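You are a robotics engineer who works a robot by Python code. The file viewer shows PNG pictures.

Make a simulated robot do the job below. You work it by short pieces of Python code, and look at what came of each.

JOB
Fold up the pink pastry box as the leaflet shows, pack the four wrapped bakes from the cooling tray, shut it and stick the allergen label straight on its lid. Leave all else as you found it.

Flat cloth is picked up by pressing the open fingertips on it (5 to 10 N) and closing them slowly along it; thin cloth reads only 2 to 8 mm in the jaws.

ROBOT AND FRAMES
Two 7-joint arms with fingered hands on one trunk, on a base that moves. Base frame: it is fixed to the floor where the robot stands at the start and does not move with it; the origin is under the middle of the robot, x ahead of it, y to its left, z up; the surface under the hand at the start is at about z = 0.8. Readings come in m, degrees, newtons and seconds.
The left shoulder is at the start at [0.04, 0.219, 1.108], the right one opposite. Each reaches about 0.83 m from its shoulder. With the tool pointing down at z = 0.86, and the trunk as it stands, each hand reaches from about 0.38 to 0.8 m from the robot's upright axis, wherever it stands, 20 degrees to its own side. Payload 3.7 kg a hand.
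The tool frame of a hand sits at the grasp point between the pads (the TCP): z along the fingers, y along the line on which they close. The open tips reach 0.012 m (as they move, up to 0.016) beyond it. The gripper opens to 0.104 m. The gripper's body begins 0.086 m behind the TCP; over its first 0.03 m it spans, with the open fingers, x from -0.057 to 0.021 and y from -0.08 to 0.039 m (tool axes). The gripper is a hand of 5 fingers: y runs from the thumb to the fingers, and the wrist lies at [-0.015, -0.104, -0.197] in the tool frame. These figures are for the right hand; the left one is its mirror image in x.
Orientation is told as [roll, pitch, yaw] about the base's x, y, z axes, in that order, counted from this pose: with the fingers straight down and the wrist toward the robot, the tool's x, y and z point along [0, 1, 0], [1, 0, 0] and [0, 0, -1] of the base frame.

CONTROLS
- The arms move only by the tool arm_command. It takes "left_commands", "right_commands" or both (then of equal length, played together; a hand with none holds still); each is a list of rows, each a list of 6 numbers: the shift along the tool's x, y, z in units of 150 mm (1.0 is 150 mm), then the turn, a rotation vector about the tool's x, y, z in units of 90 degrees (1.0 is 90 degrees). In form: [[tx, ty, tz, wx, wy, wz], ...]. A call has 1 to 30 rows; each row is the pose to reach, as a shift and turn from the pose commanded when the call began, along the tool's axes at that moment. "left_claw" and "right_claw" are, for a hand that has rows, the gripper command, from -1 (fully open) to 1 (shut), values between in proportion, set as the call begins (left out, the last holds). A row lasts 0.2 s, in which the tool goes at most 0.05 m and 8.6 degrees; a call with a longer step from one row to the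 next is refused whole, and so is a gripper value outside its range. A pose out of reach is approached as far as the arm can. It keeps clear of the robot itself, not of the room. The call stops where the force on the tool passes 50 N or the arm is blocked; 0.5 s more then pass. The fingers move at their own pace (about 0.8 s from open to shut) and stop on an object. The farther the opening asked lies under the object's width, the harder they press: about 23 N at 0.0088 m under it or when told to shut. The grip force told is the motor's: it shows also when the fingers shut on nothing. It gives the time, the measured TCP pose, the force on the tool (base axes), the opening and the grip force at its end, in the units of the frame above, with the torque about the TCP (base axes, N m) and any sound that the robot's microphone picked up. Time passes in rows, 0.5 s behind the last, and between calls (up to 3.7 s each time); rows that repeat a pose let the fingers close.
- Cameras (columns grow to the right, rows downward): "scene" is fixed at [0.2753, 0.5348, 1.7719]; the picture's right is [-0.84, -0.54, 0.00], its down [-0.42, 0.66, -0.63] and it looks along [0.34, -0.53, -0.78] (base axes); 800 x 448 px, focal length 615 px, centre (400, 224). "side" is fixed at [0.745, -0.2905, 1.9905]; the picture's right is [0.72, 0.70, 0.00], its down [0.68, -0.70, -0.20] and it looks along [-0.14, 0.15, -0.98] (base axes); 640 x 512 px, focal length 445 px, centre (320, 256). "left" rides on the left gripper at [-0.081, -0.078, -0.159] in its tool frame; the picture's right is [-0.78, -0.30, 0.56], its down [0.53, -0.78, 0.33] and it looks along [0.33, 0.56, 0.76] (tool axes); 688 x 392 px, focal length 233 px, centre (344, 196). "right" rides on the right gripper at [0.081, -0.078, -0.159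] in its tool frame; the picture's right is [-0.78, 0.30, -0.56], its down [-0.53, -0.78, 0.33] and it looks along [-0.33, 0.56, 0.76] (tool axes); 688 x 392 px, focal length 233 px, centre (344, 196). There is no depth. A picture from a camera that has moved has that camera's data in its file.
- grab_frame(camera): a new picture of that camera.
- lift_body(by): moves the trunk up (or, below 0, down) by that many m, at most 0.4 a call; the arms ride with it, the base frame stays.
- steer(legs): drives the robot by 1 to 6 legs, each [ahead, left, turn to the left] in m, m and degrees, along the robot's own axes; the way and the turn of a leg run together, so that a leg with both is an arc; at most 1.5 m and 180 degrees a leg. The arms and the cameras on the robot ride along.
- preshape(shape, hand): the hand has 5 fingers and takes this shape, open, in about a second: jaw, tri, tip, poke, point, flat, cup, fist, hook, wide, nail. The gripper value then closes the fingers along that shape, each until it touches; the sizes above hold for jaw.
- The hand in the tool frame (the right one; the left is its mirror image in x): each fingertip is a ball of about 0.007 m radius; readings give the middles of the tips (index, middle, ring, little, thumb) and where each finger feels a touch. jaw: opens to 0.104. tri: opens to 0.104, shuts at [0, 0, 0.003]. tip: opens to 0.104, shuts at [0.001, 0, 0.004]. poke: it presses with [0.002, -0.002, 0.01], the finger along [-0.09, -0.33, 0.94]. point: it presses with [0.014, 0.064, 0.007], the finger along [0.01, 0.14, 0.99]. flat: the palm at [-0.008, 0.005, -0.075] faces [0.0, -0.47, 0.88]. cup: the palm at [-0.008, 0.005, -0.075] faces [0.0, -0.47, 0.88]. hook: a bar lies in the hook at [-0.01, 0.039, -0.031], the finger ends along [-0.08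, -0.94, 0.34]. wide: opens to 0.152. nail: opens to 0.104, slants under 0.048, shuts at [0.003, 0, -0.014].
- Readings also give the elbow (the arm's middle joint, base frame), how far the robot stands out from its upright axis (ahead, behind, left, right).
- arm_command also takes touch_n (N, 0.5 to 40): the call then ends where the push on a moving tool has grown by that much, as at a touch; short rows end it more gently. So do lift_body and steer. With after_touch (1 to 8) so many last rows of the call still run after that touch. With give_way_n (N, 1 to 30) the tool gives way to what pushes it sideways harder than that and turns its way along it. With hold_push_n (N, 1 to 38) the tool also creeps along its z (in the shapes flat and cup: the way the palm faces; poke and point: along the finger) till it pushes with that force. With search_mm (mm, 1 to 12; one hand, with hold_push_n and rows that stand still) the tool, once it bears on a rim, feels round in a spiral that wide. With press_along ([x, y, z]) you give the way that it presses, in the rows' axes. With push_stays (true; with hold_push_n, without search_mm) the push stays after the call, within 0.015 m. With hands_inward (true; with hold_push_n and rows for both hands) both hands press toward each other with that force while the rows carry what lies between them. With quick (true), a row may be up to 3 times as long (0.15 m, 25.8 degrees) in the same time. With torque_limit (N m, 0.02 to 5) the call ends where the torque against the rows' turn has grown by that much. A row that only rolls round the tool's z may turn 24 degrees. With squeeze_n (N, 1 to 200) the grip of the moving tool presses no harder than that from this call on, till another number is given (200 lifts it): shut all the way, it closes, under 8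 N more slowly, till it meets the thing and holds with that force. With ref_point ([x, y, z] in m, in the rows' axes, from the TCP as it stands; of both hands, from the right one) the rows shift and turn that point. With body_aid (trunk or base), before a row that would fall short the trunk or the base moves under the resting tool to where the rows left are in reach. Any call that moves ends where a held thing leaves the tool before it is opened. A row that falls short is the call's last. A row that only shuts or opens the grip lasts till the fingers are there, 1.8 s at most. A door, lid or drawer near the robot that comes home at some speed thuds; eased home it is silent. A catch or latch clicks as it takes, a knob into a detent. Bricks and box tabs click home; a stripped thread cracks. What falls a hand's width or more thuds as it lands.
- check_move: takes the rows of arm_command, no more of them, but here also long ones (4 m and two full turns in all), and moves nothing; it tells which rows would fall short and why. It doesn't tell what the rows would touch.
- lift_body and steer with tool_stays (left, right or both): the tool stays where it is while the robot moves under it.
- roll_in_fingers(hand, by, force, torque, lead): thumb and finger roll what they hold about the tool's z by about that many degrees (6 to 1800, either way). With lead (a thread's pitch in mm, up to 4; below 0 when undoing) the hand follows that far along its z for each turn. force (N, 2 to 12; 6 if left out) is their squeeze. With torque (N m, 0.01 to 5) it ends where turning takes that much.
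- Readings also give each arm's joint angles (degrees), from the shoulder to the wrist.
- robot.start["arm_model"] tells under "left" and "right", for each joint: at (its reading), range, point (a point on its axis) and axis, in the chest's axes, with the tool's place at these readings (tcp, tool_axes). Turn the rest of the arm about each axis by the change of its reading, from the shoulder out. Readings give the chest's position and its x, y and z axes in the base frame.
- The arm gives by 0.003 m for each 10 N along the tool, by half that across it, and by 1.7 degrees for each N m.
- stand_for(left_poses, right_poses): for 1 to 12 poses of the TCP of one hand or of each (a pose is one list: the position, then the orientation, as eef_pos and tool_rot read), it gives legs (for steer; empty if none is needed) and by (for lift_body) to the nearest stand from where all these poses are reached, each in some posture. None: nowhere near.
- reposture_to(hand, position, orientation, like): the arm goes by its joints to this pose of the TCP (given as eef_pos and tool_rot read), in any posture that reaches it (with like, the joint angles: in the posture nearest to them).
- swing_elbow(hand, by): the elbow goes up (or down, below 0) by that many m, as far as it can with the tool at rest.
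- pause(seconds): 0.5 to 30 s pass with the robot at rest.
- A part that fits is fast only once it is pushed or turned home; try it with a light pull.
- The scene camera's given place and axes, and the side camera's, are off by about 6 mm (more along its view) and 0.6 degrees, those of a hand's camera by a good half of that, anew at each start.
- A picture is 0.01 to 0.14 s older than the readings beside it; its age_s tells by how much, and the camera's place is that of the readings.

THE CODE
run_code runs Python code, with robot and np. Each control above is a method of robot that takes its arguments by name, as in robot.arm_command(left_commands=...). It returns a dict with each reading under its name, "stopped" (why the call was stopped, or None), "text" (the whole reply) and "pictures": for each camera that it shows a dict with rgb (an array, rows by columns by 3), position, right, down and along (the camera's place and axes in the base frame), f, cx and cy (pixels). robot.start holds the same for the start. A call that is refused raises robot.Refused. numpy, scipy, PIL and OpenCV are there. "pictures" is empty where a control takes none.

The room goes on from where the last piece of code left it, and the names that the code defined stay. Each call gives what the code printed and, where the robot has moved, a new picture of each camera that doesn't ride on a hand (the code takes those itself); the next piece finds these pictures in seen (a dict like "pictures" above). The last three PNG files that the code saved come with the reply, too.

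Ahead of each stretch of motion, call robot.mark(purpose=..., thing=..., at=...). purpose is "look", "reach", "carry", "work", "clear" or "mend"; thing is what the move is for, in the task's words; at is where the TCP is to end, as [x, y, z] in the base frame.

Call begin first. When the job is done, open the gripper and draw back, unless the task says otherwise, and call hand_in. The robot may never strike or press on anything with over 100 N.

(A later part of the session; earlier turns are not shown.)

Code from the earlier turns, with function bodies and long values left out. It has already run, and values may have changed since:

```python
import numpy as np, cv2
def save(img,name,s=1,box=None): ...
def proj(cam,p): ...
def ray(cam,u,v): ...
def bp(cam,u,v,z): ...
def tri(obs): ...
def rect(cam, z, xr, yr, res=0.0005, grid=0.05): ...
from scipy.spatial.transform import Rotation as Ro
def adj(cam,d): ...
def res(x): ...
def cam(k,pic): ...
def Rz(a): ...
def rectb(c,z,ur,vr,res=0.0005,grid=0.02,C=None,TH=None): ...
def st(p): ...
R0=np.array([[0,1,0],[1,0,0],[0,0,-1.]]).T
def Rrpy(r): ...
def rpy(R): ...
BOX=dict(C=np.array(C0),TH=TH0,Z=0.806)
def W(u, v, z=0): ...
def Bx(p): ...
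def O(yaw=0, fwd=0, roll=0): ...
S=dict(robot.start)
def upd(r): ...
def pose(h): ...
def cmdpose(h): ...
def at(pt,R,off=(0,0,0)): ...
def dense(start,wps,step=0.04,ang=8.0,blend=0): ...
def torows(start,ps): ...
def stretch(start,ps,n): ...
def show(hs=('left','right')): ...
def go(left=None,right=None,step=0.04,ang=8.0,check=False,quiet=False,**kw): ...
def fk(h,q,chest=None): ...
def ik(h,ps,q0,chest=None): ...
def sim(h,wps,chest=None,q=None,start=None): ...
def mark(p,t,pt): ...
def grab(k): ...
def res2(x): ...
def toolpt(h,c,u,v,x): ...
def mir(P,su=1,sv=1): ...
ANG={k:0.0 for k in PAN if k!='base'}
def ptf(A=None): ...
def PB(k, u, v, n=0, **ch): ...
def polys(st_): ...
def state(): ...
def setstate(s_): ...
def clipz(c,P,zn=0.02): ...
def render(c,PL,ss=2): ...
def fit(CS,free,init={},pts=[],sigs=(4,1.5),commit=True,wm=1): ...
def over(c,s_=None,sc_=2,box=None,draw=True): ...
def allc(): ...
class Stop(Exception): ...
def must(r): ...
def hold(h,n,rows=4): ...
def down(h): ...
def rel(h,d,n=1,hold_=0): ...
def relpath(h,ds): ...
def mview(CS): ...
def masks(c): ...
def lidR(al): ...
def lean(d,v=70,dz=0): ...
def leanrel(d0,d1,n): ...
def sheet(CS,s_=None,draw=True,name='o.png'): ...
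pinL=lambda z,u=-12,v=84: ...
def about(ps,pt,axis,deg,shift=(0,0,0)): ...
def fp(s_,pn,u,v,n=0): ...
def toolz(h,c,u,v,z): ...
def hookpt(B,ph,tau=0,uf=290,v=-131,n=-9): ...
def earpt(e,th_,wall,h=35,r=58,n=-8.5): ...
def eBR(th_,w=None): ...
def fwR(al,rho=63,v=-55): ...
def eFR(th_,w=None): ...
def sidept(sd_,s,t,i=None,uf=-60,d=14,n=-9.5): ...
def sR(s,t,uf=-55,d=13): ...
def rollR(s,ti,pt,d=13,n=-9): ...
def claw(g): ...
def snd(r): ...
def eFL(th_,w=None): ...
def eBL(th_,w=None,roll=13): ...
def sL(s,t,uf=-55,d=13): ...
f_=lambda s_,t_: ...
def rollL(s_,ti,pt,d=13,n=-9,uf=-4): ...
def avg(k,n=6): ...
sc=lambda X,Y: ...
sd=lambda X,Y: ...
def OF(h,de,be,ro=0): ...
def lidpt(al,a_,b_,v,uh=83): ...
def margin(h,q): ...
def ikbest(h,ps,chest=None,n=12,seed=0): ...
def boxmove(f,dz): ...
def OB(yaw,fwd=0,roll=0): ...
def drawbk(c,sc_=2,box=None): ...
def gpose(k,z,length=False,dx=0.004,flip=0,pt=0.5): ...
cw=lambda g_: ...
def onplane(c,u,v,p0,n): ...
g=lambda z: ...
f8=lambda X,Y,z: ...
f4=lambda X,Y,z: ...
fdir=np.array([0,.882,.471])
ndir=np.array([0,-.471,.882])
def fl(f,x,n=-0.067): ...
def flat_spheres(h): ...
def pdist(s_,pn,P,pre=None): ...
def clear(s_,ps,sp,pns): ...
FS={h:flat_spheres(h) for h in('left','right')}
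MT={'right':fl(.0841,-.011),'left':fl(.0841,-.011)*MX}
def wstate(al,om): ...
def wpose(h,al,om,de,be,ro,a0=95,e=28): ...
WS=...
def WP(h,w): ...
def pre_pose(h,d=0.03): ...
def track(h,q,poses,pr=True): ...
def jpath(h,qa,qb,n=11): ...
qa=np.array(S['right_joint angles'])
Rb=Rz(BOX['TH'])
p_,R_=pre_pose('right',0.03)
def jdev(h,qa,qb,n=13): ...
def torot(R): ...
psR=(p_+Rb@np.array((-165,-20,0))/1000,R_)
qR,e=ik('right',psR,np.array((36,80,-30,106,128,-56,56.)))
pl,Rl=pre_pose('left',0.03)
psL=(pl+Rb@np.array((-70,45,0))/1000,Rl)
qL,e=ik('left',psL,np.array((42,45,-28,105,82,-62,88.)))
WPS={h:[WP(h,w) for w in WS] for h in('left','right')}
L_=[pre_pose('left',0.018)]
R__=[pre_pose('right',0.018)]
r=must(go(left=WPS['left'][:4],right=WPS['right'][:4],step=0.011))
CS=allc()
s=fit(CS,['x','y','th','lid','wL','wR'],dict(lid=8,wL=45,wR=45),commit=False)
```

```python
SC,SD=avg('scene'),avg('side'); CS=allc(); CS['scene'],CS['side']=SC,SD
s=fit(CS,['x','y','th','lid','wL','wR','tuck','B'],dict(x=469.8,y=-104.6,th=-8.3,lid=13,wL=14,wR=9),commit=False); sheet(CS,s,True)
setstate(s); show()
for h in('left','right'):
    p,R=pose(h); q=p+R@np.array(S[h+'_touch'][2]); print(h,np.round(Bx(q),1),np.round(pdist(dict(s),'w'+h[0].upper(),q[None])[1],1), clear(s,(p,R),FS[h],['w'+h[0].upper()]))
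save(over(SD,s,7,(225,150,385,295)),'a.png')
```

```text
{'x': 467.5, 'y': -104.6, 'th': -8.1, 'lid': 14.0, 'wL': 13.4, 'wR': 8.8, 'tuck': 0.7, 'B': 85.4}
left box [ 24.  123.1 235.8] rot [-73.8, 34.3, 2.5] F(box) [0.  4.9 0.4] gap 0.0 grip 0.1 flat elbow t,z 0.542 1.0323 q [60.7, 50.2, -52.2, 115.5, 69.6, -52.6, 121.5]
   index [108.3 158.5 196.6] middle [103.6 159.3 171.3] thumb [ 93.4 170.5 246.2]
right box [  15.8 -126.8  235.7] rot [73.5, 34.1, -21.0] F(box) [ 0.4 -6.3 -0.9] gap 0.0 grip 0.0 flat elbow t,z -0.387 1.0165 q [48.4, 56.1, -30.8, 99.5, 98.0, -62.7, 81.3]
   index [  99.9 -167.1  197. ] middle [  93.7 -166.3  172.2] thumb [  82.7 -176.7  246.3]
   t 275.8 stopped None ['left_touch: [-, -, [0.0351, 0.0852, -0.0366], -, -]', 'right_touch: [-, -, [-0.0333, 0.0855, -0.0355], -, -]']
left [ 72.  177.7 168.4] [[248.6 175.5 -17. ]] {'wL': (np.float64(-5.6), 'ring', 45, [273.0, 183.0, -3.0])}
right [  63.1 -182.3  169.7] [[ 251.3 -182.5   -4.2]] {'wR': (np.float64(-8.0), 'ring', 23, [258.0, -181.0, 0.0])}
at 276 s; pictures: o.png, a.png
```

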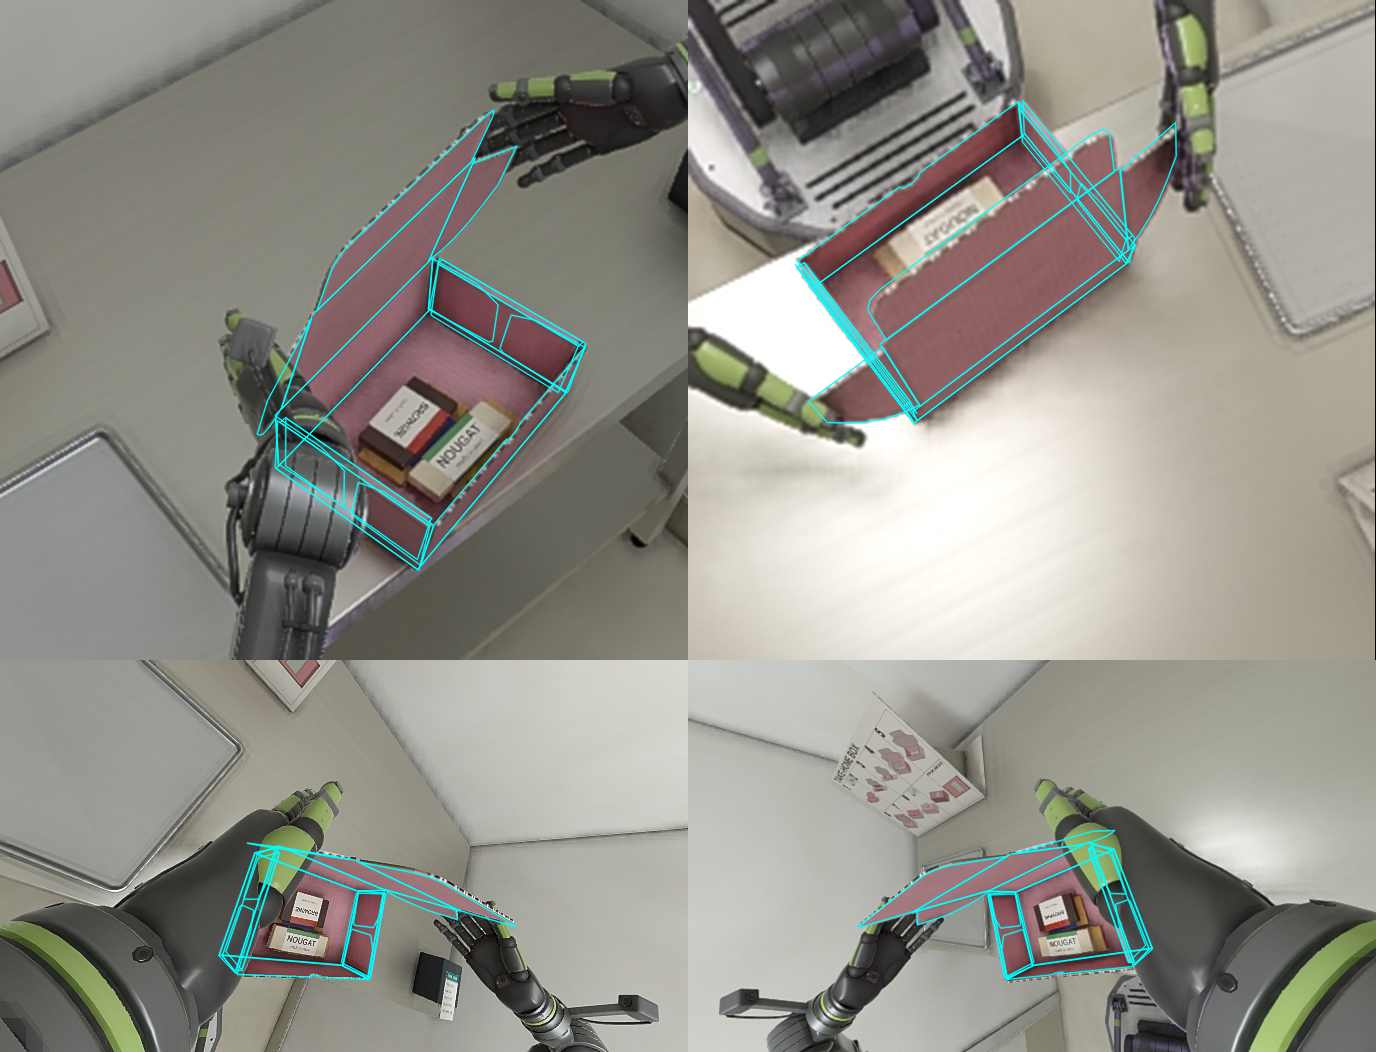

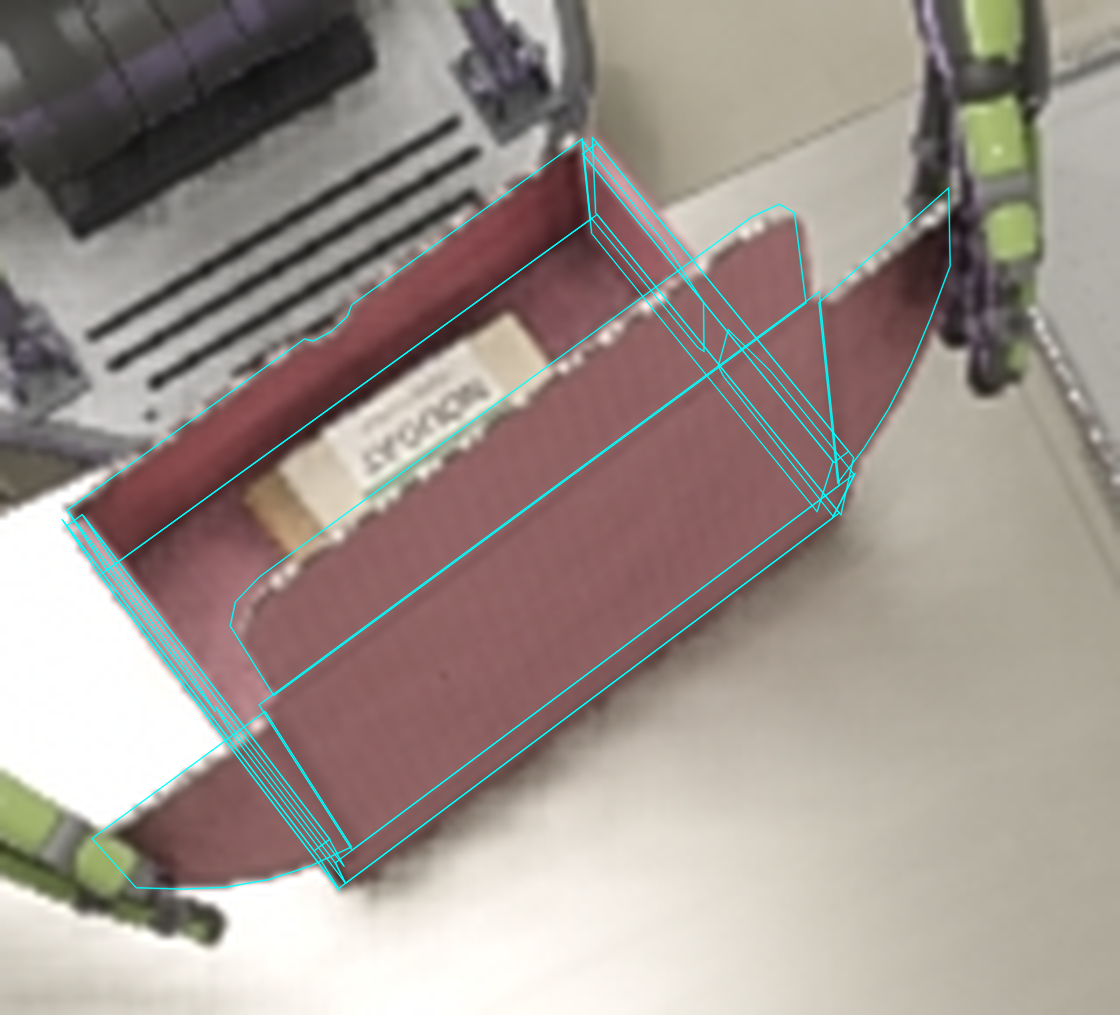

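```python
s=state(); s.update(x=469.5,y=-104.8,th=-8.2,lid=13.0,B=86.0,tuck=0,wL=13,wR=9); setstate(s)
def edge(h,om,al=None,a0=92):
    s_=dict(state(),rx=0,ry=0,dz=0); sd_=h[0].upper(); s_['w'+sd_]=om
    if al is not None: s_['lid']=180-al-s_['B']
    return fp(s_,'w'+sd_,157+a0,181*(1 if h=='left' else -1))
p,R=pose('left'); cL=R.T@(edge('left',13)-p); print('left contact in hand: f,x,n',cL@fdir,cL[0],cL@ndir)
p2,R2=pose('right'); cR=R2.T@(edge('right',9)-p2); print('right',cR@fdir,cR[0],cR@ndir)
Rb=Rz(BOX['TH'])
def lw(om,de,be,ro,off): 
    R=OF('left',de,be,ro); return at(edge('left',om)+Rb@[0,off/1000,0],R,cL)
print(np.degrees(np.linalg.norm(Ro.from_matrix(R.T@OF('left',23,37,5)).as_rotvec())))
seqL=[lw(*x) for x in((20,22,37,5,-2.5),(30,20,37,5,1),(42,17,38,5,6),(55,13,39,6,9),(68,9,40,7,10),(80,5,41,8,10),(88,3,42,8,9))]
for w in seqL: print(np.round(Bx(w[0]+w[1]@MT['left'])),end=' ')
go(left=seqL,check=True)
r=must(go(left=seqL,step=0.009)); show(['right'])
CS=allc(); s=fit(CS,['x','y','th','lid','wL','wR'],dict(wL=80,wR=8),commit=False); sheet(CS,s,True)
```

```text
left contact in hand: f,x,n 0.04794074091709561 0.045702312644780224 -0.06847717963911804
right 0.059286843645501394 -0.03640568578682842 -0.06910716657633584
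1.353193552713706
[ 93. 157. 171.] [ 83. 157. 169.] [ 73. 156. 167.] [ 63. 151. 164.] [ 57. 143. 162.] [ 53. 133. 160.] [ 52. 124. 159.] 7 rows: every row is in reach
left fingertips at the last pose, as now bent (base frame): [[0.545, 0.008, 0.985], [0.537, 0.006, 0.961], [0.514, 0.006, 0.952], [0.481, 0.01, 0.952], [0.531, 0.017, 1.036]]
left box [ -2.6  58.4 229.7] rot [-72.7, 39.9, 25.8] F(box) [-0.6  2.5 -0.2] gap 0.0 grip 0.1 flat elbow t,z 0.461 0.9883 q [57.8, 30.4, -52.9, 126.7, 34.3, -83.1, 161.9]
   index [ 57.5 121.9 182.2] middle [ 49.9 118.3 158.3] thumb [ 43.6 129.3 233.1]
   t 279.1 stopped None ['left_touch: [-, [0.0146, 0.0605, -0.0443], [0.0364, 0.098, -0.0249], -, -]', 'right_touch: [-, -, [-0.0341, 0.0673, -0.0476], [-0.0532, 0.0834, -0.0348], -]']
right box [  14.1 -127.9  236.4] rot [73.8, 34.3, -20.3] F(box) [-0.1 -4.2  1.7] gap 0.0 grip 0.0 flat elbow t,z -0.387 1.0153 q [48.5, 55.8, -30.9, 99.1, 98.3, -62.9, 80.8]
   index [  98.6 -167.   197.3] middle [  92.3 -166.2  172.5] thumb [  81.6 -177.   246.6]
   t 279.1 stopped None ['left_touch: [-, [0.0146, 0.0605, -0.0443], [0.0364, 0.098, -0.0249], -, -]', 'right_touch: [-, -, [-0.0341, 0.0673, -0.0476], [-0.0532, 0.0834, -0.0348], -]']
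{'x': 457.2, 'y': -112.5, 'th': -8.5, 'lid': 14.3, 'wL': 68.2, 'wR': 8.8}
at 279 s; pictures: scene, side, o.png
```

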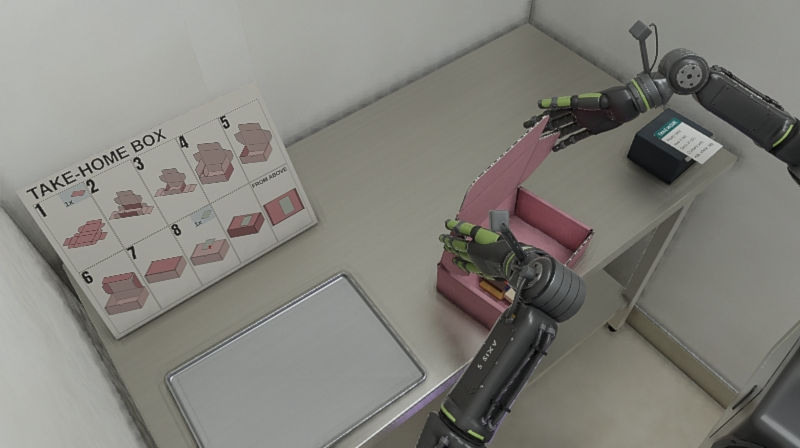

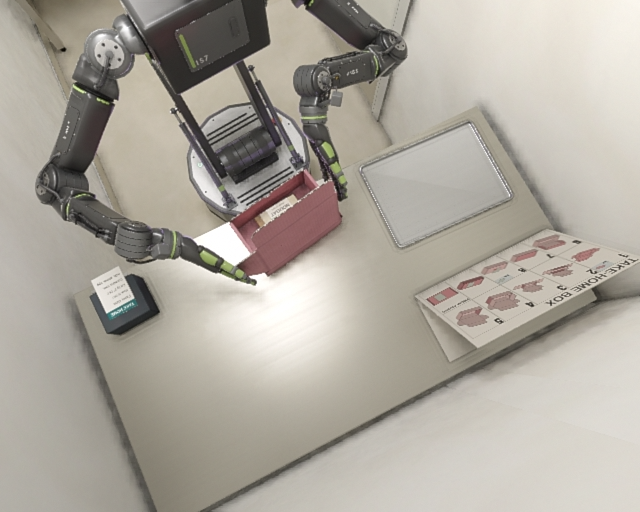

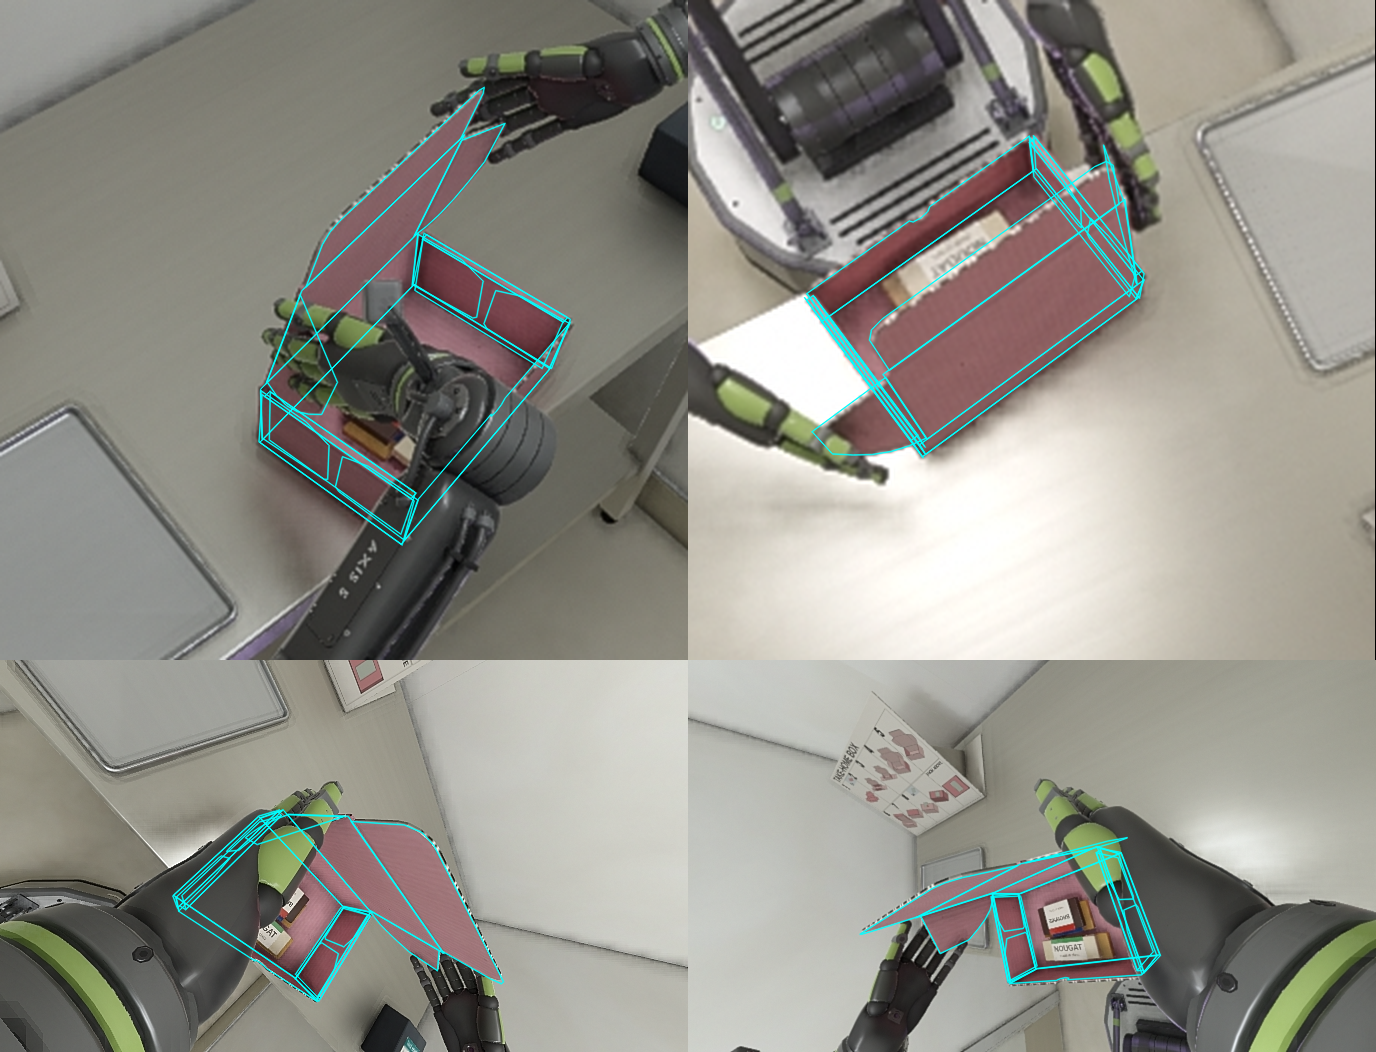

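```python
s=dict(s); s.update(lid=13.8,x=457.8); setstate(s)
p,R=pose('left'); p2,R2=pose('right')
for h in('left','right'):
    pp,RR=pose(h); tp=np.array(S[h+'_fingertips']); print(h,'tips',[np.round(Bx(pp+RR@t)).tolist() for t in tp],'n',np.round(tp@ndir*1000,1)); print('  edge',np.round(Bx(edge(h,ANG['w'+h[0].upper()]))),'hinge',np.round(Bx(fp(s,'lid',249,112*(1 if h=='left' else -1)))))
cR=R2.T@(edge('right',9)-p2); print('right',cR@fdir,cR[0],cR@ndir)
Rb=Rz(BOX['TH'])
def rw(om,de,be,ro,off): 
    R=OF('right',de,be,ro); return at(edge('right',om)-Rb@[0,off/1000,0],R,cR)
tl=Bx(p+R@MT['left'])
def lt(du,v,de,be,ro): return at(W(tl[0]+du,v,tl[2]),OF('left',de,be,ro),MT['left'])
print(tl)
for w in (lt(0,120,2,42,6),lt(0,117,1,42,5)): print(clear(dict(s,wL=89),w,FS['left'],['wL','lid','tuck']))
for om,de,off in((9,16,-2),(15,10,-6),(30,8,-2),(60,6,3),(85,2,3)):
    w=rw(om,de,38,5,off); print(om,np.round(Bx(w[0]+w[1]@MT['right'])),clear(dict(s,wR=om),w,FS['right'],['wR','lid']))
```

```text
left tips [[67.0, 132.0, 182.0], [60.0, 128.0, 158.0], [38.0, 134.0, 148.0], [6.0, 127.0, 149.0], [53.0, 139.0, 233.0]] n [-66.  -65.1 -72.7 -67.  -68.7]
  edge [  6. 138. 158.] hinge [ 69. 112. 168.]
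right tips [[110.0, -157.0, 197.0], [104.0, -156.0, 173.0], [85.0, -164.0, 159.0], [52.0, -176.0, 159.0], [93.0, -167.0, 247.0]] n [-67.8 -66.4 -68.3 -67.4 -68.4]
  edge [  58. -180.  167.] hinge [  69. -112.  168.]
right 0.047341083876398966 -0.046051006087541306 -0.07339264403008741
[ 59.73206884 129.80740856 158.26517033]
{'wL': (np.float64(-3.8), 'little', 0, [241.0, 179.0, -4.0]), 'lid': (np.float64(2.1), 'index', 0, [263.0, 122.0, -0.0]), 'tuck': (np.float64(10.2), 'thumb', 0, [318.0, 126.0, 5.0])}
{'wL': (np.float64(-7.0), 'little', 0, [241.0, 179.0, -1.0]), 'lid': (np.float64(-1.1), 'index', 0, [263.0, 119.0, -0.0]), 'tuck': (np.float64(6.3), 'thumb', 0, [318.0, 122.0, 5.0])}
9 [ 106. -161.  172.] {'wR': (np.float64(-8.4), 'ring', 41, [271.0, -175.0, -0.0]), 'lid': (np.float64(46.8), 'ring', 0, [239.0, -165.0, -16.0])}
15 [ 101. -161.  171.] {'wR': (np.float64(-8.4), 'ring', 41, [271.0, -171.0, 1.0]), 'lid': (np.float64(43.1), 'ring', 0, [239.0, -162.0, -10.0])}
30 [  85. -159.  168.] {'wR': (np.float64(-8.3), 'ring', 38, [268.0, -173.0, -0.0]), 'lid': (np.float64(40.8), 'ring', 0, [239.0, -160.0, 7.0])}
60 [  60. -141.  164.] {'wR': (np.float64(-8.4), 'ring', 45, [274.0, -181.0, 1.0]), 'lid': (np.float64(22.1), 'middle', 0, [246.0, -141.0, 9.0])}
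85 [  52. -116.  162.] {'wR': (np.float64(-8.4), 'ring', 45, [274.0, -181.0, 1.0]), 'lid': (np.float64(1.7), 'index', 0, [269.0, -118.0, 9.0])}
at 279 s; pictures: none, as the robot has not moved
```

```python
import inspect
CS=allc()
sheet(CS)
show()
```

```text
left box [  7.6  67.7 229.7] rot [-72.7, 39.9, 25.8] F(box) [-0.6  2.5 -0.2] gap 0.0 grip 0.1 flat elbow t,z 0.461 0.9883 q [57.8, 30.4, -52.9, 126.7, 34.3, -83.1, 161.9]
   index [ 67.3 131.5 182.2] middle [ 59.6 127.9 158.3] thumb [ 53.3 138.9 233.1]
right box [  25.2 -118.5  236.4] rot [73.8, 34.3, -20.3] F(box) [-0.1 -4.2  1.7] gap 0.0 grip 0.0 flat elbow t,z -0.387 1.0153 q [48.5, 55.8, -30.9, 99.1, 98.3, -62.9, 80.8]
   index [ 110.  -157.2  197.3] middle [ 103.7 -156.4  172.5] thumb [  93.  -167.3  246.6]
   t 279.1 stopped None ['left_touch: [-, [0.0146, 0.0605, -0.0443], [0.0364, 0.098, -0.0249], -, -]', 'right_touch: [-, -, [-0.0341, 0.0673, -0.0476], [-0.0532, 0.0834, -0.0348], -]']
at 279 s; pictures: o.png
```

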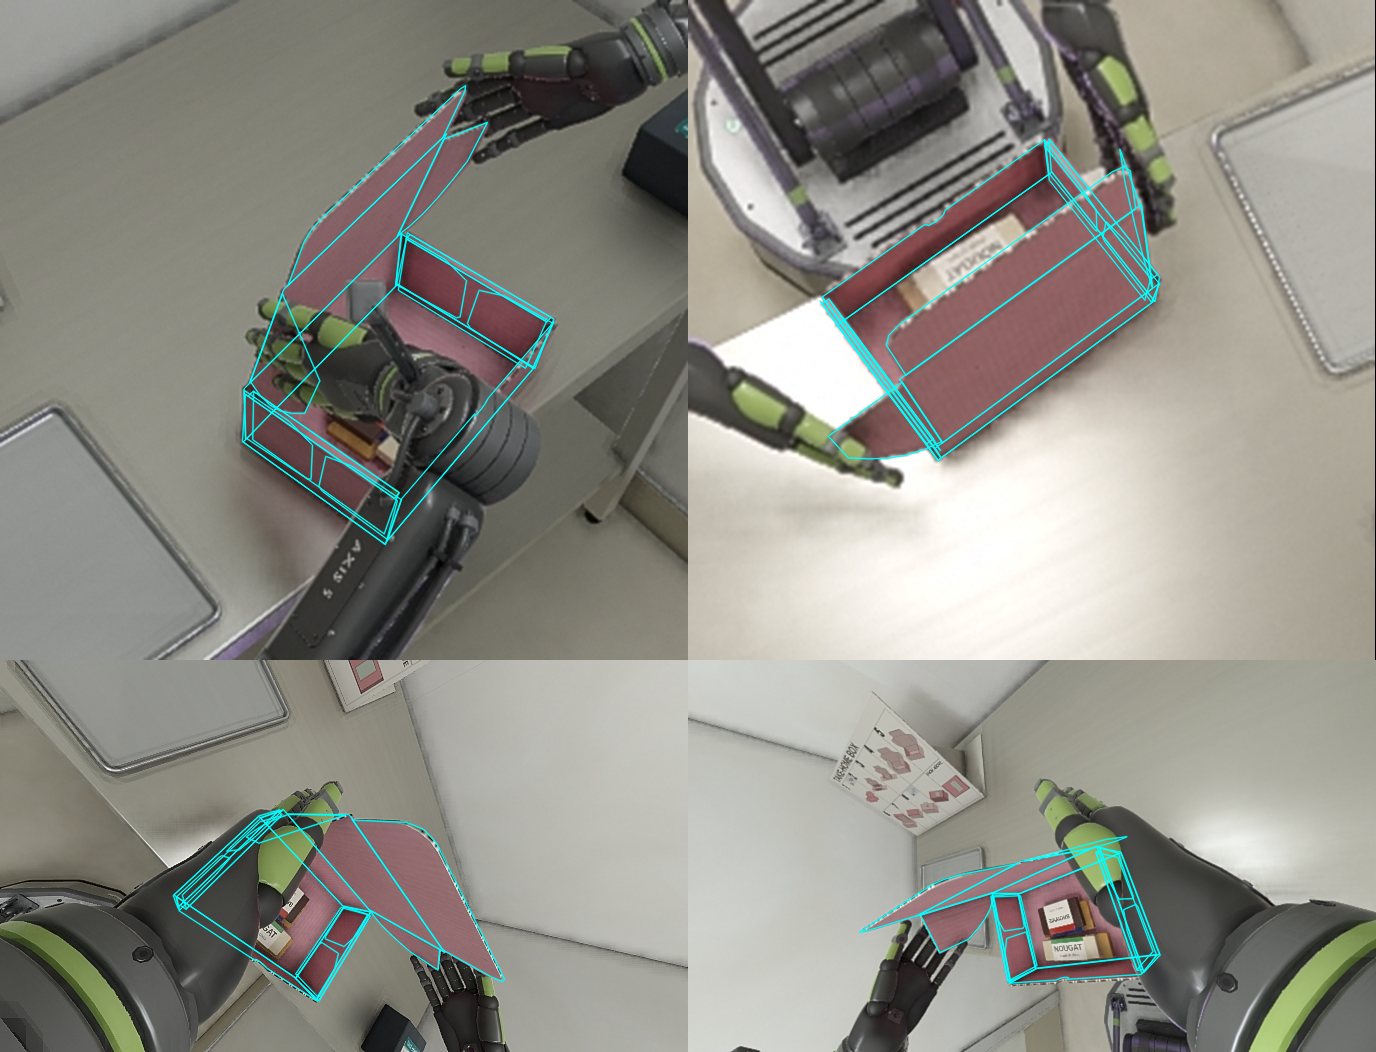

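```python
Rb=Rz(BOX['TH'])
L_=[lt(0,122,2,42,6),lt(0,116,2,42,6)]
R__=[rw(9,16,38,5,-2),rw(16,11,38,5,-7)]
sim('left',L_); sim('right',R__)
for ps in L_: print(np.round(Bx(ps[0]),1))
for ps in R__: print(np.round(Bx(ps[0]),1))
print(np.round(Bx(cmdpose('left')[0]),1),np.round(Bx(cmdpose('right')[0]),1))
mark('work','lid wings of the pastry box',R__[-1][0])
r=go(L_,R__,step=0.004,ang=2.5)
CS=allc(); s_=fit(CS,['x','y','th','lid','wL','wR'],commit=False); sheet(CS,s_)
```

```text
left [ 59.  28. -55. 125.  33. -85. 162.] err 0.0 elbow [0.36 0.35 0.99] t 0.45
left [ 59.  27. -55. 125.  32. -85. 162.] err 0.0 elbow [0.36 0.34 0.99] t 0.44
right [ 48.  56. -32. 103.  91. -59.  92.] err 0.0 elbow [ 0.07 -0.44  1.02] t -0.39
right [ 47.  57. -33. 109.  83. -57. 103.] err 0.0 elbow [ 0.06 -0.44  1.02] t -0.39
[  7.   58.3 227.9]
[  7.   52.3 227.9]
[  34.2 -113.1  237. ]
[  31.8 -104.5  235.6]
[  7.8  67.  229.6] [  25.3 -117.2  236. ]
left box [  7.3  56.5 228.7] rot [-71.4, 38.6, 27.0] F(box) [-1.9  6.   0.9] gap 0.0 grip 0.1 flat elbow t,z 0.415 0.9497 q [50.7, 21.2, -45.3, 125.5, 28.0, -90.8, 153.3]
   index [ 66.7 123.5 184.2] middle [ 60.1 122.7 158.1] thumb [ 52.6 127.8 234.4]
right box [  32.5 -105.4  235.3] rot [73.2, 35.2, -32.9] F(box) [-0.8 -6.5  2.7] gap 0.0 grip 0.0 flat elbow t,z -0.395 1.022 q [47.8, 58.0, -33.6, 109.2, 82.7, -56.6, 103.7]
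   index [ 106.4 -161.2  194.9] middle [  99.9 -159.2  170.3] thumb [  88.5 -167.4  244.6]
   t 281.0 stopped None ['left_touch: [-, [0.0119, 0.1049, -0.0167], [0.0332, 0.0986, -0.0234], [0.052, 0.0773, -0.0385], -]', 'right_touch: [-, -, [-0.0331, 0.0674, -0.0493], [-0.0525, 0.0834, -0.0356], -]']
{'x': 459.2, 'y': -112.7, 'th': -8.5, 'lid': 12.1, 'wL': 80.7, 'wR': 20.3}
at 281 s; pictures: scene, side, o.png
```

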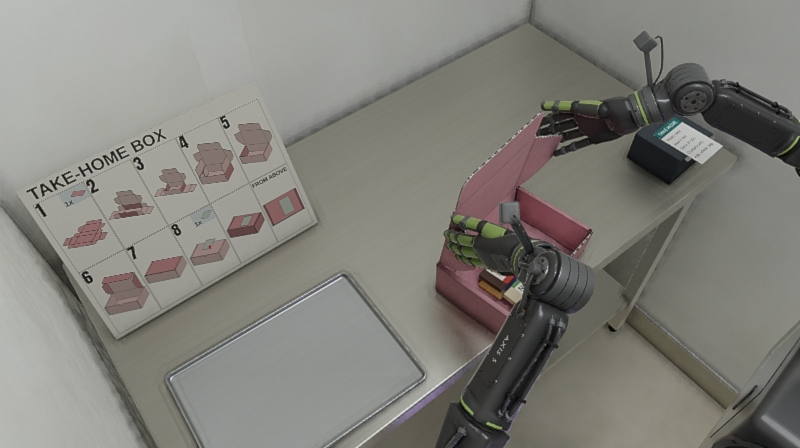

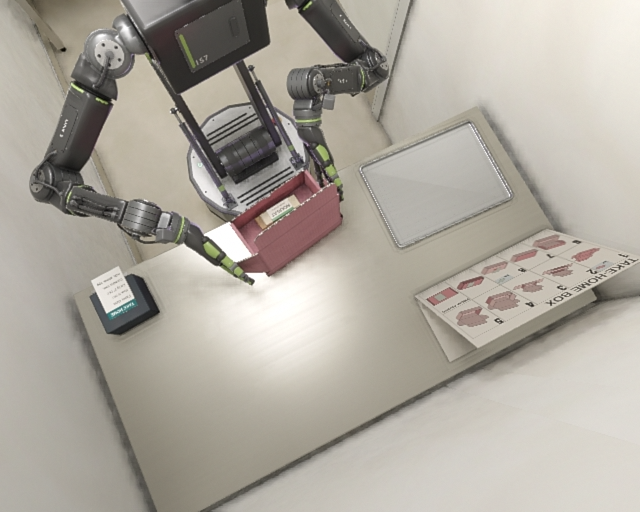

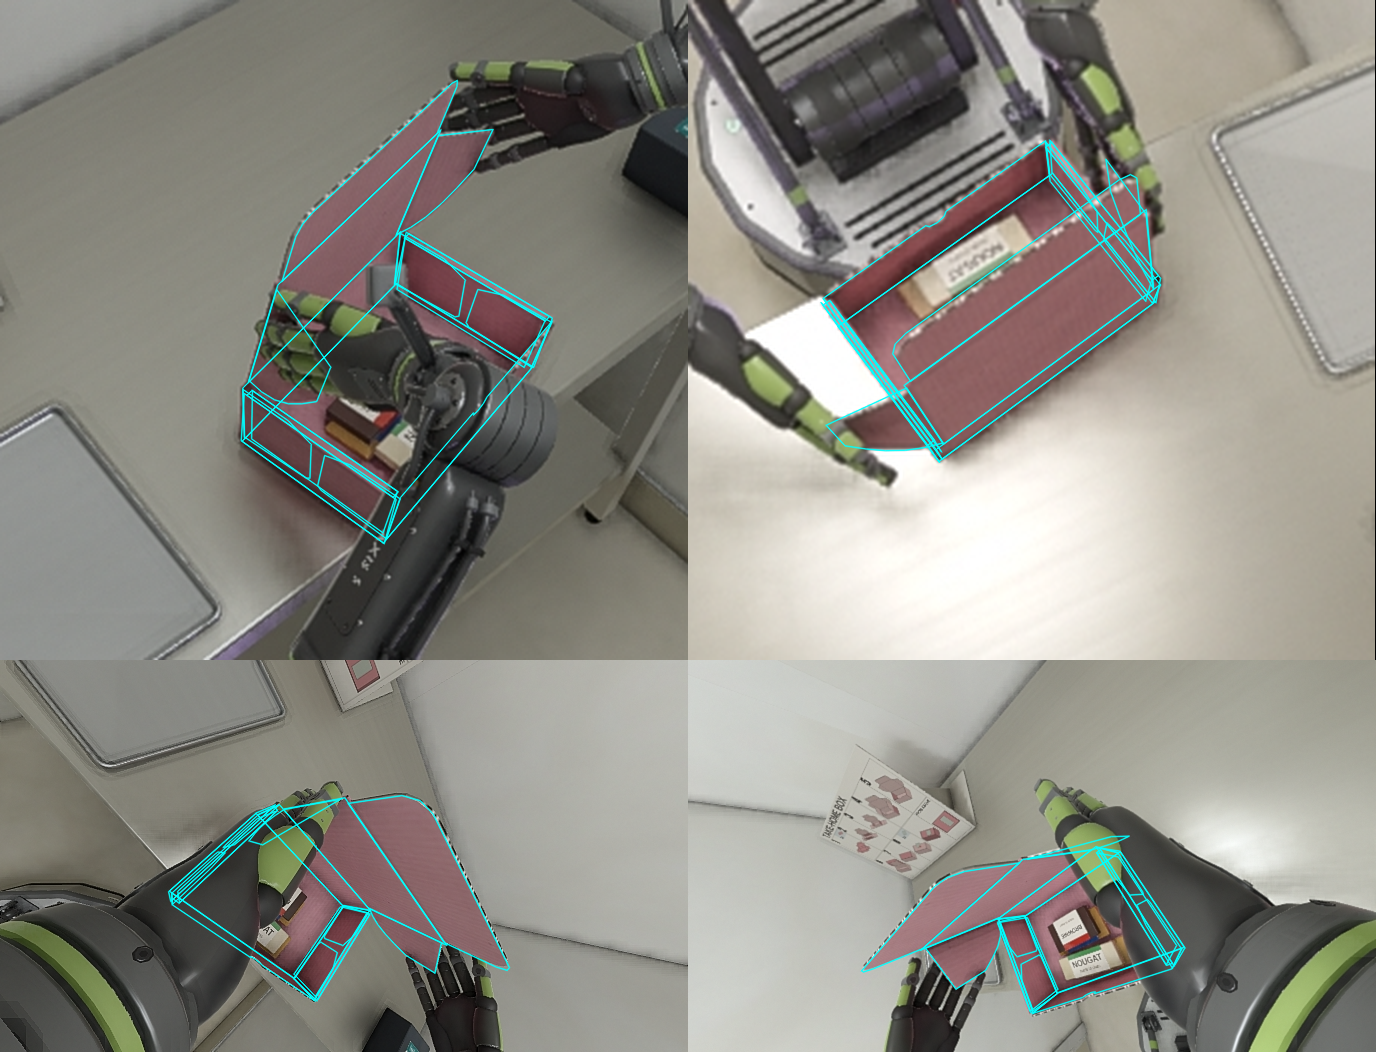

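```python
setstate(s_); Rb=Rz(BOX['TH'])
p,R=cmdpose('right'); print('edge',np.round(Bx(edge('right',ANG['wR'])),1),'cR',np.round(Bx(p+R@cR),1))
R__=[rw(30,9,38,5,-5),rw(42,8,38,5,-3),rw(54,7,39,5,-1),rw(66,6,40,5,0),rw(76,4,41,5,0)]
for ps in R__: print(np.round(Bx(ps[0]),1), np.round(Bx(ps[0]+ps[1]@MT['right']),1))
sim('right',R__)
mark('work','right lid wing of the pastry box',R__[-1][0])
r=go(None,R__,step=0.007,ang=3)
show(['left'])
CS=allc(); s_=fit(CS,['x','y','th','lid','wL','wR'],init=dict(wR=72),commit=False); sheet(CS,s_)
```

```text
edge [  47.8 -176.7  165.5] cR [  49.2 -170.8  164.6]
[ 21.4 -99.3 234.4] [  87.  -155.5  169.4]
[ 11.1 -92.6 232.7] [  75.6 -149.9  167.7]
[  3.9 -83.4 231.4] [  66.3 -142.1  165.5]
[ -0.8 -71.6 230.5] [  59.4 -131.4  163.5]
[ -1.1 -59.9 230. ] [  55.8 -121.8  162.1]
right [ 46.  59. -33. 113.  79. -55. 108.] err 0.0 elbow [ 0.05 -0.44  1.02] t -0.40
right [ 45.  60. -33. 116.  77. -54. 113.] err 0.0 elbow [ 0.05 -0.45  1.02] t -0.40
right [ 45.  60. -34. 119.  74. -56. 118.] err 0.0 elbow [ 0.05 -0.44  1.02] t -0.40
right [ 46.  59. -35. 121.  70. -58. 122.] err 0.0 elbow [ 0.05 -0.44  1.02] t -0.40
right [ 47.  57. -36. 123.  66. -61. 128.] err 0.0 elbow [ 0.07 -0.44  1.01] t -0.39
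right box [ 2.000e-01 -6.580e+01  2.312e+02] rot [71.5, 36.7, -41.7] F(box) [ 1.2 -8.3  2.4] gap 0.0 grip 0.0 flat elbow t,z -0.389 1.0129 q [46.7, 57.3, -35.4, 123.7, 64.8, -60.8, 129.3]
   index [  63.9 -132.3  188.9] middle [  58.7 -133.3  164.1] thumb [  47.6 -134.9  239.2]
   t 283.6 stopped None ['left_touch: [-, [0.0119, 0.0848, -0.0213], [0.0331, 0.0959, -0.0211], [0.0536, 0.0812, -0.0364], -]', 'right_touch: [[0.0109, 0.0938, -0.0194], [-0.0107, 0.1066, -0.018], [-0.0319, 0.1001, -0.0253], [-0.0527, 0.0836, -0.039], -]']
left box [  6.   56.  228.5] rot [-71.5, 38.7, 27.3] F(box) [-0.8  7.  -1.1] gap 0.0 grip 0.0 flat elbow t,z 0.414 0.9472 q [50.7, 21.0, -45.3, 125.5, 27.9, -91.0, 153.5]
   index [ 65.  123.3 183.8] middle [ 58.7 116.7 160.4] thumb [ 50.9 127.6 234. ]
   t 283.6 stopped None ['left_touch: [-, [0.0119, 0.0848, -0.0213], [0.0331, 0.0959, -0.0211], [0.0536, 0.0812, -0.0364], -]', 'right_touch: [[0.0109, 0.0938, -0.0194], [-0.0107, 0.1066, -0.018], [-0.0319, 0.1001, -0.0253], [-0.0527, 0.0836, -0.039], -]']
{'x': 456.3, 'y': -123.5, 'th': -7.9, 'lid': 11.9, 'wL': 69.7, 'wR': 74.6}
at 284 s; pictures: scene, side, o.png
```

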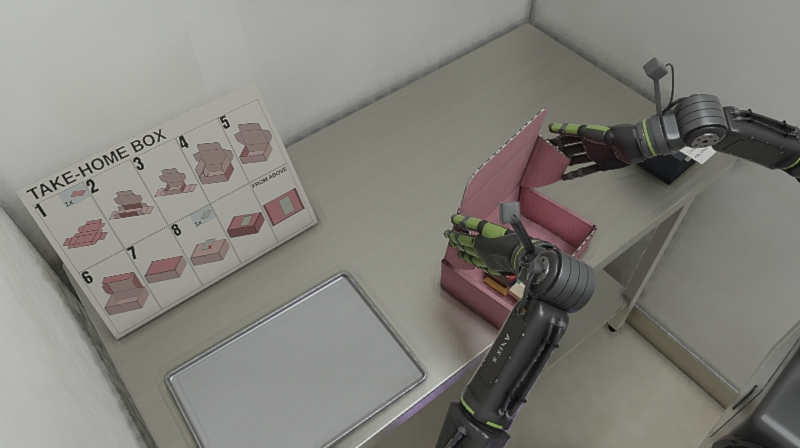

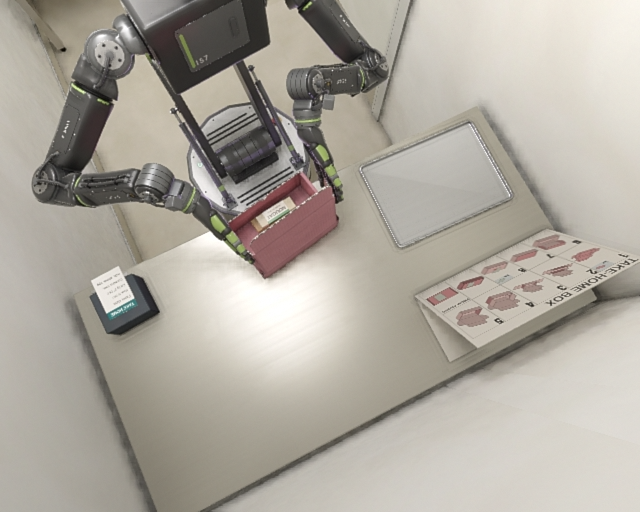

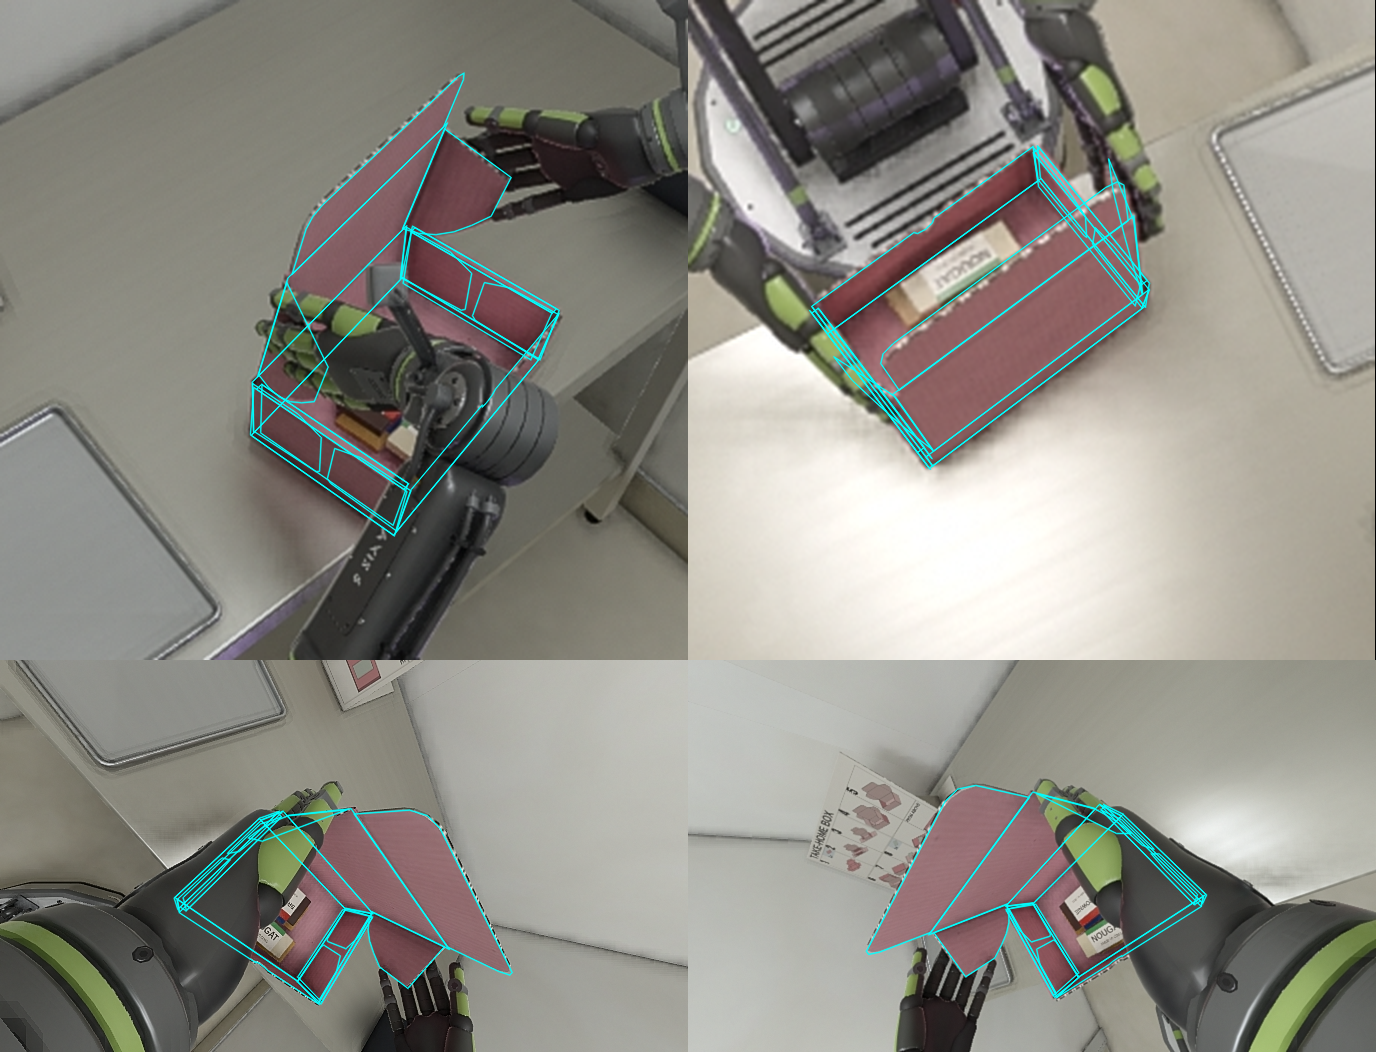

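```python
setstate(s_); Rb=Rz(BOX['TH']); show()
for h in('left','right'):
    p,R=pose(h); print(h,np.round([Bx(p+R@np.array(t)) for t in S[h+'_fingertips']],1).tolist())
    print('  touch',[np.round(Bx(p+R@np.array(t)),1).tolist() for t in S[h+'_touch'] if t is not None and not isinstance(t,str)] if not isinstance(S[h+'_touch'],str) else S[h+'_touch'])
    print('  torque',Rb.T@np.array(S[h+'_contact_torque']) if h+'_contact_torque' in S else [k for k in S if 'orq' in k])
    print(clear(state(),(p,R),FS[h],['w'+h[0].upper()]))
    sg=1 if h=='left' else -1
    print('  wing',[np.round(Bx(fp(state(),'w'+h[0].upper(),a,sg*b))).tolist() for a,b in((160,112),(225,181),(281,181),(305,112))])
c=avg('side'); c2=proj(c,W(30,0,150)); x0,y0=int(c2[0]-80),int(c2[1]-70)
A=over(c,None,4.3,(x0,y0,x0+160,y0+140),False); B=over(c,None,4.3,(x0,y0,x0+160,y0+140),True)
cl=avg('left'); cr=avg('right')
A2=over(cl,None,4,(340,220,512,370),True); B2=over(cr,None,4,(180,220,352,370),True)
save(np.vstack([np.hstack([A[:,:688],B[:,:688]]),np.hstack([A2,B2])]),'z.png')
```

```text
left box [  7.9  67.1 228.5] rot [-71.5, 38.7, 27.3] F(box) [-0.8  7.  -1.1] gap 0.0 grip 0.0 flat elbow t,z 0.414 0.9472 q [50.7, 21.0, -45.3, 125.5, 27.9, -91.0, 153.5]
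   index [ 67.5 133.8 183.8] middle [ 61.1 127.3 160.4] thumb [ 53.4 138.2 234. ]
right box [  0.9 -54.7 231.2] rot [71.5, 36.7, -41.7] F(box) [ 1.2 -8.3  2.4] gap 0.0 grip 0.0 flat elbow t,z -0.389 1.0129 q [46.7, 57.3, -35.4, 123.7, 64.8, -60.8, 129.3]
   index [  64.  -121.7  188.9] middle [  58.8 -122.7  164.1] thumb [  47.7 -124.1  239.2]
   t 283.6 stopped None ['left_touch: [-, [0.0119, 0.0848, -0.0213], [0.0331, 0.0959, -0.0211], [0.0536, 0.0812, -0.0364], -]', 'right_touch: [[0.0109, 0.0938, -0.0194], [-0.0107, 0.1066, -0.018], [-0.0319, 0.1001, -0.0253], [-0.0527, 0.0836, -0.039], -]']
left [[67.5, 133.8, 183.8], [61.1, 127.3, 160.4], [39.8, 129.4, 150.3], [4.2, 128.9, 148.7], [53.4, 138.2, 234.0]]
  touch [[45.8, 123.2, 171.9], [38.8, 126.3, 149.3], [9.9, 131.6, 147.1]]
  torque ['left_wrist_torque', 'right_wrist_torque']
{'wL': (np.float64(-8.2), 'ring', 30, [259.0, 169.0, 1.0])}
  wing [[84.0, 112.0, 81.0], [11.0, 136.0, 136.0], [3.0, 136.0, 192.0], [64.0, 112.0, 224.0]]
right [[64.0, -121.7, 188.9], [58.8, -122.7, 164.1], [37.0, -125.4, 153.1], [2.3, -118.6, 152.5], [47.7, -124.1, 239.2]]
  touch [[63.4, -114.3, 188.4], [58.4, -117.7, 163.9], [37.7, -120.2, 153.6], [8.1, -124.1, 151.1]]
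  torque ['left_wrist_torque', 'right_wrist_torque']
{'wR': (np.float64(-8.0), 'middle', 24, [265.0, -144.0, 1.0])}
  wing [[84.0, -112.0, 81.0], [9.0, -130.0, 136.0], [2.0, -130.0, 192.0], [64.0, -112.0, 224.0]]
at 284 s; pictures: z.png
```

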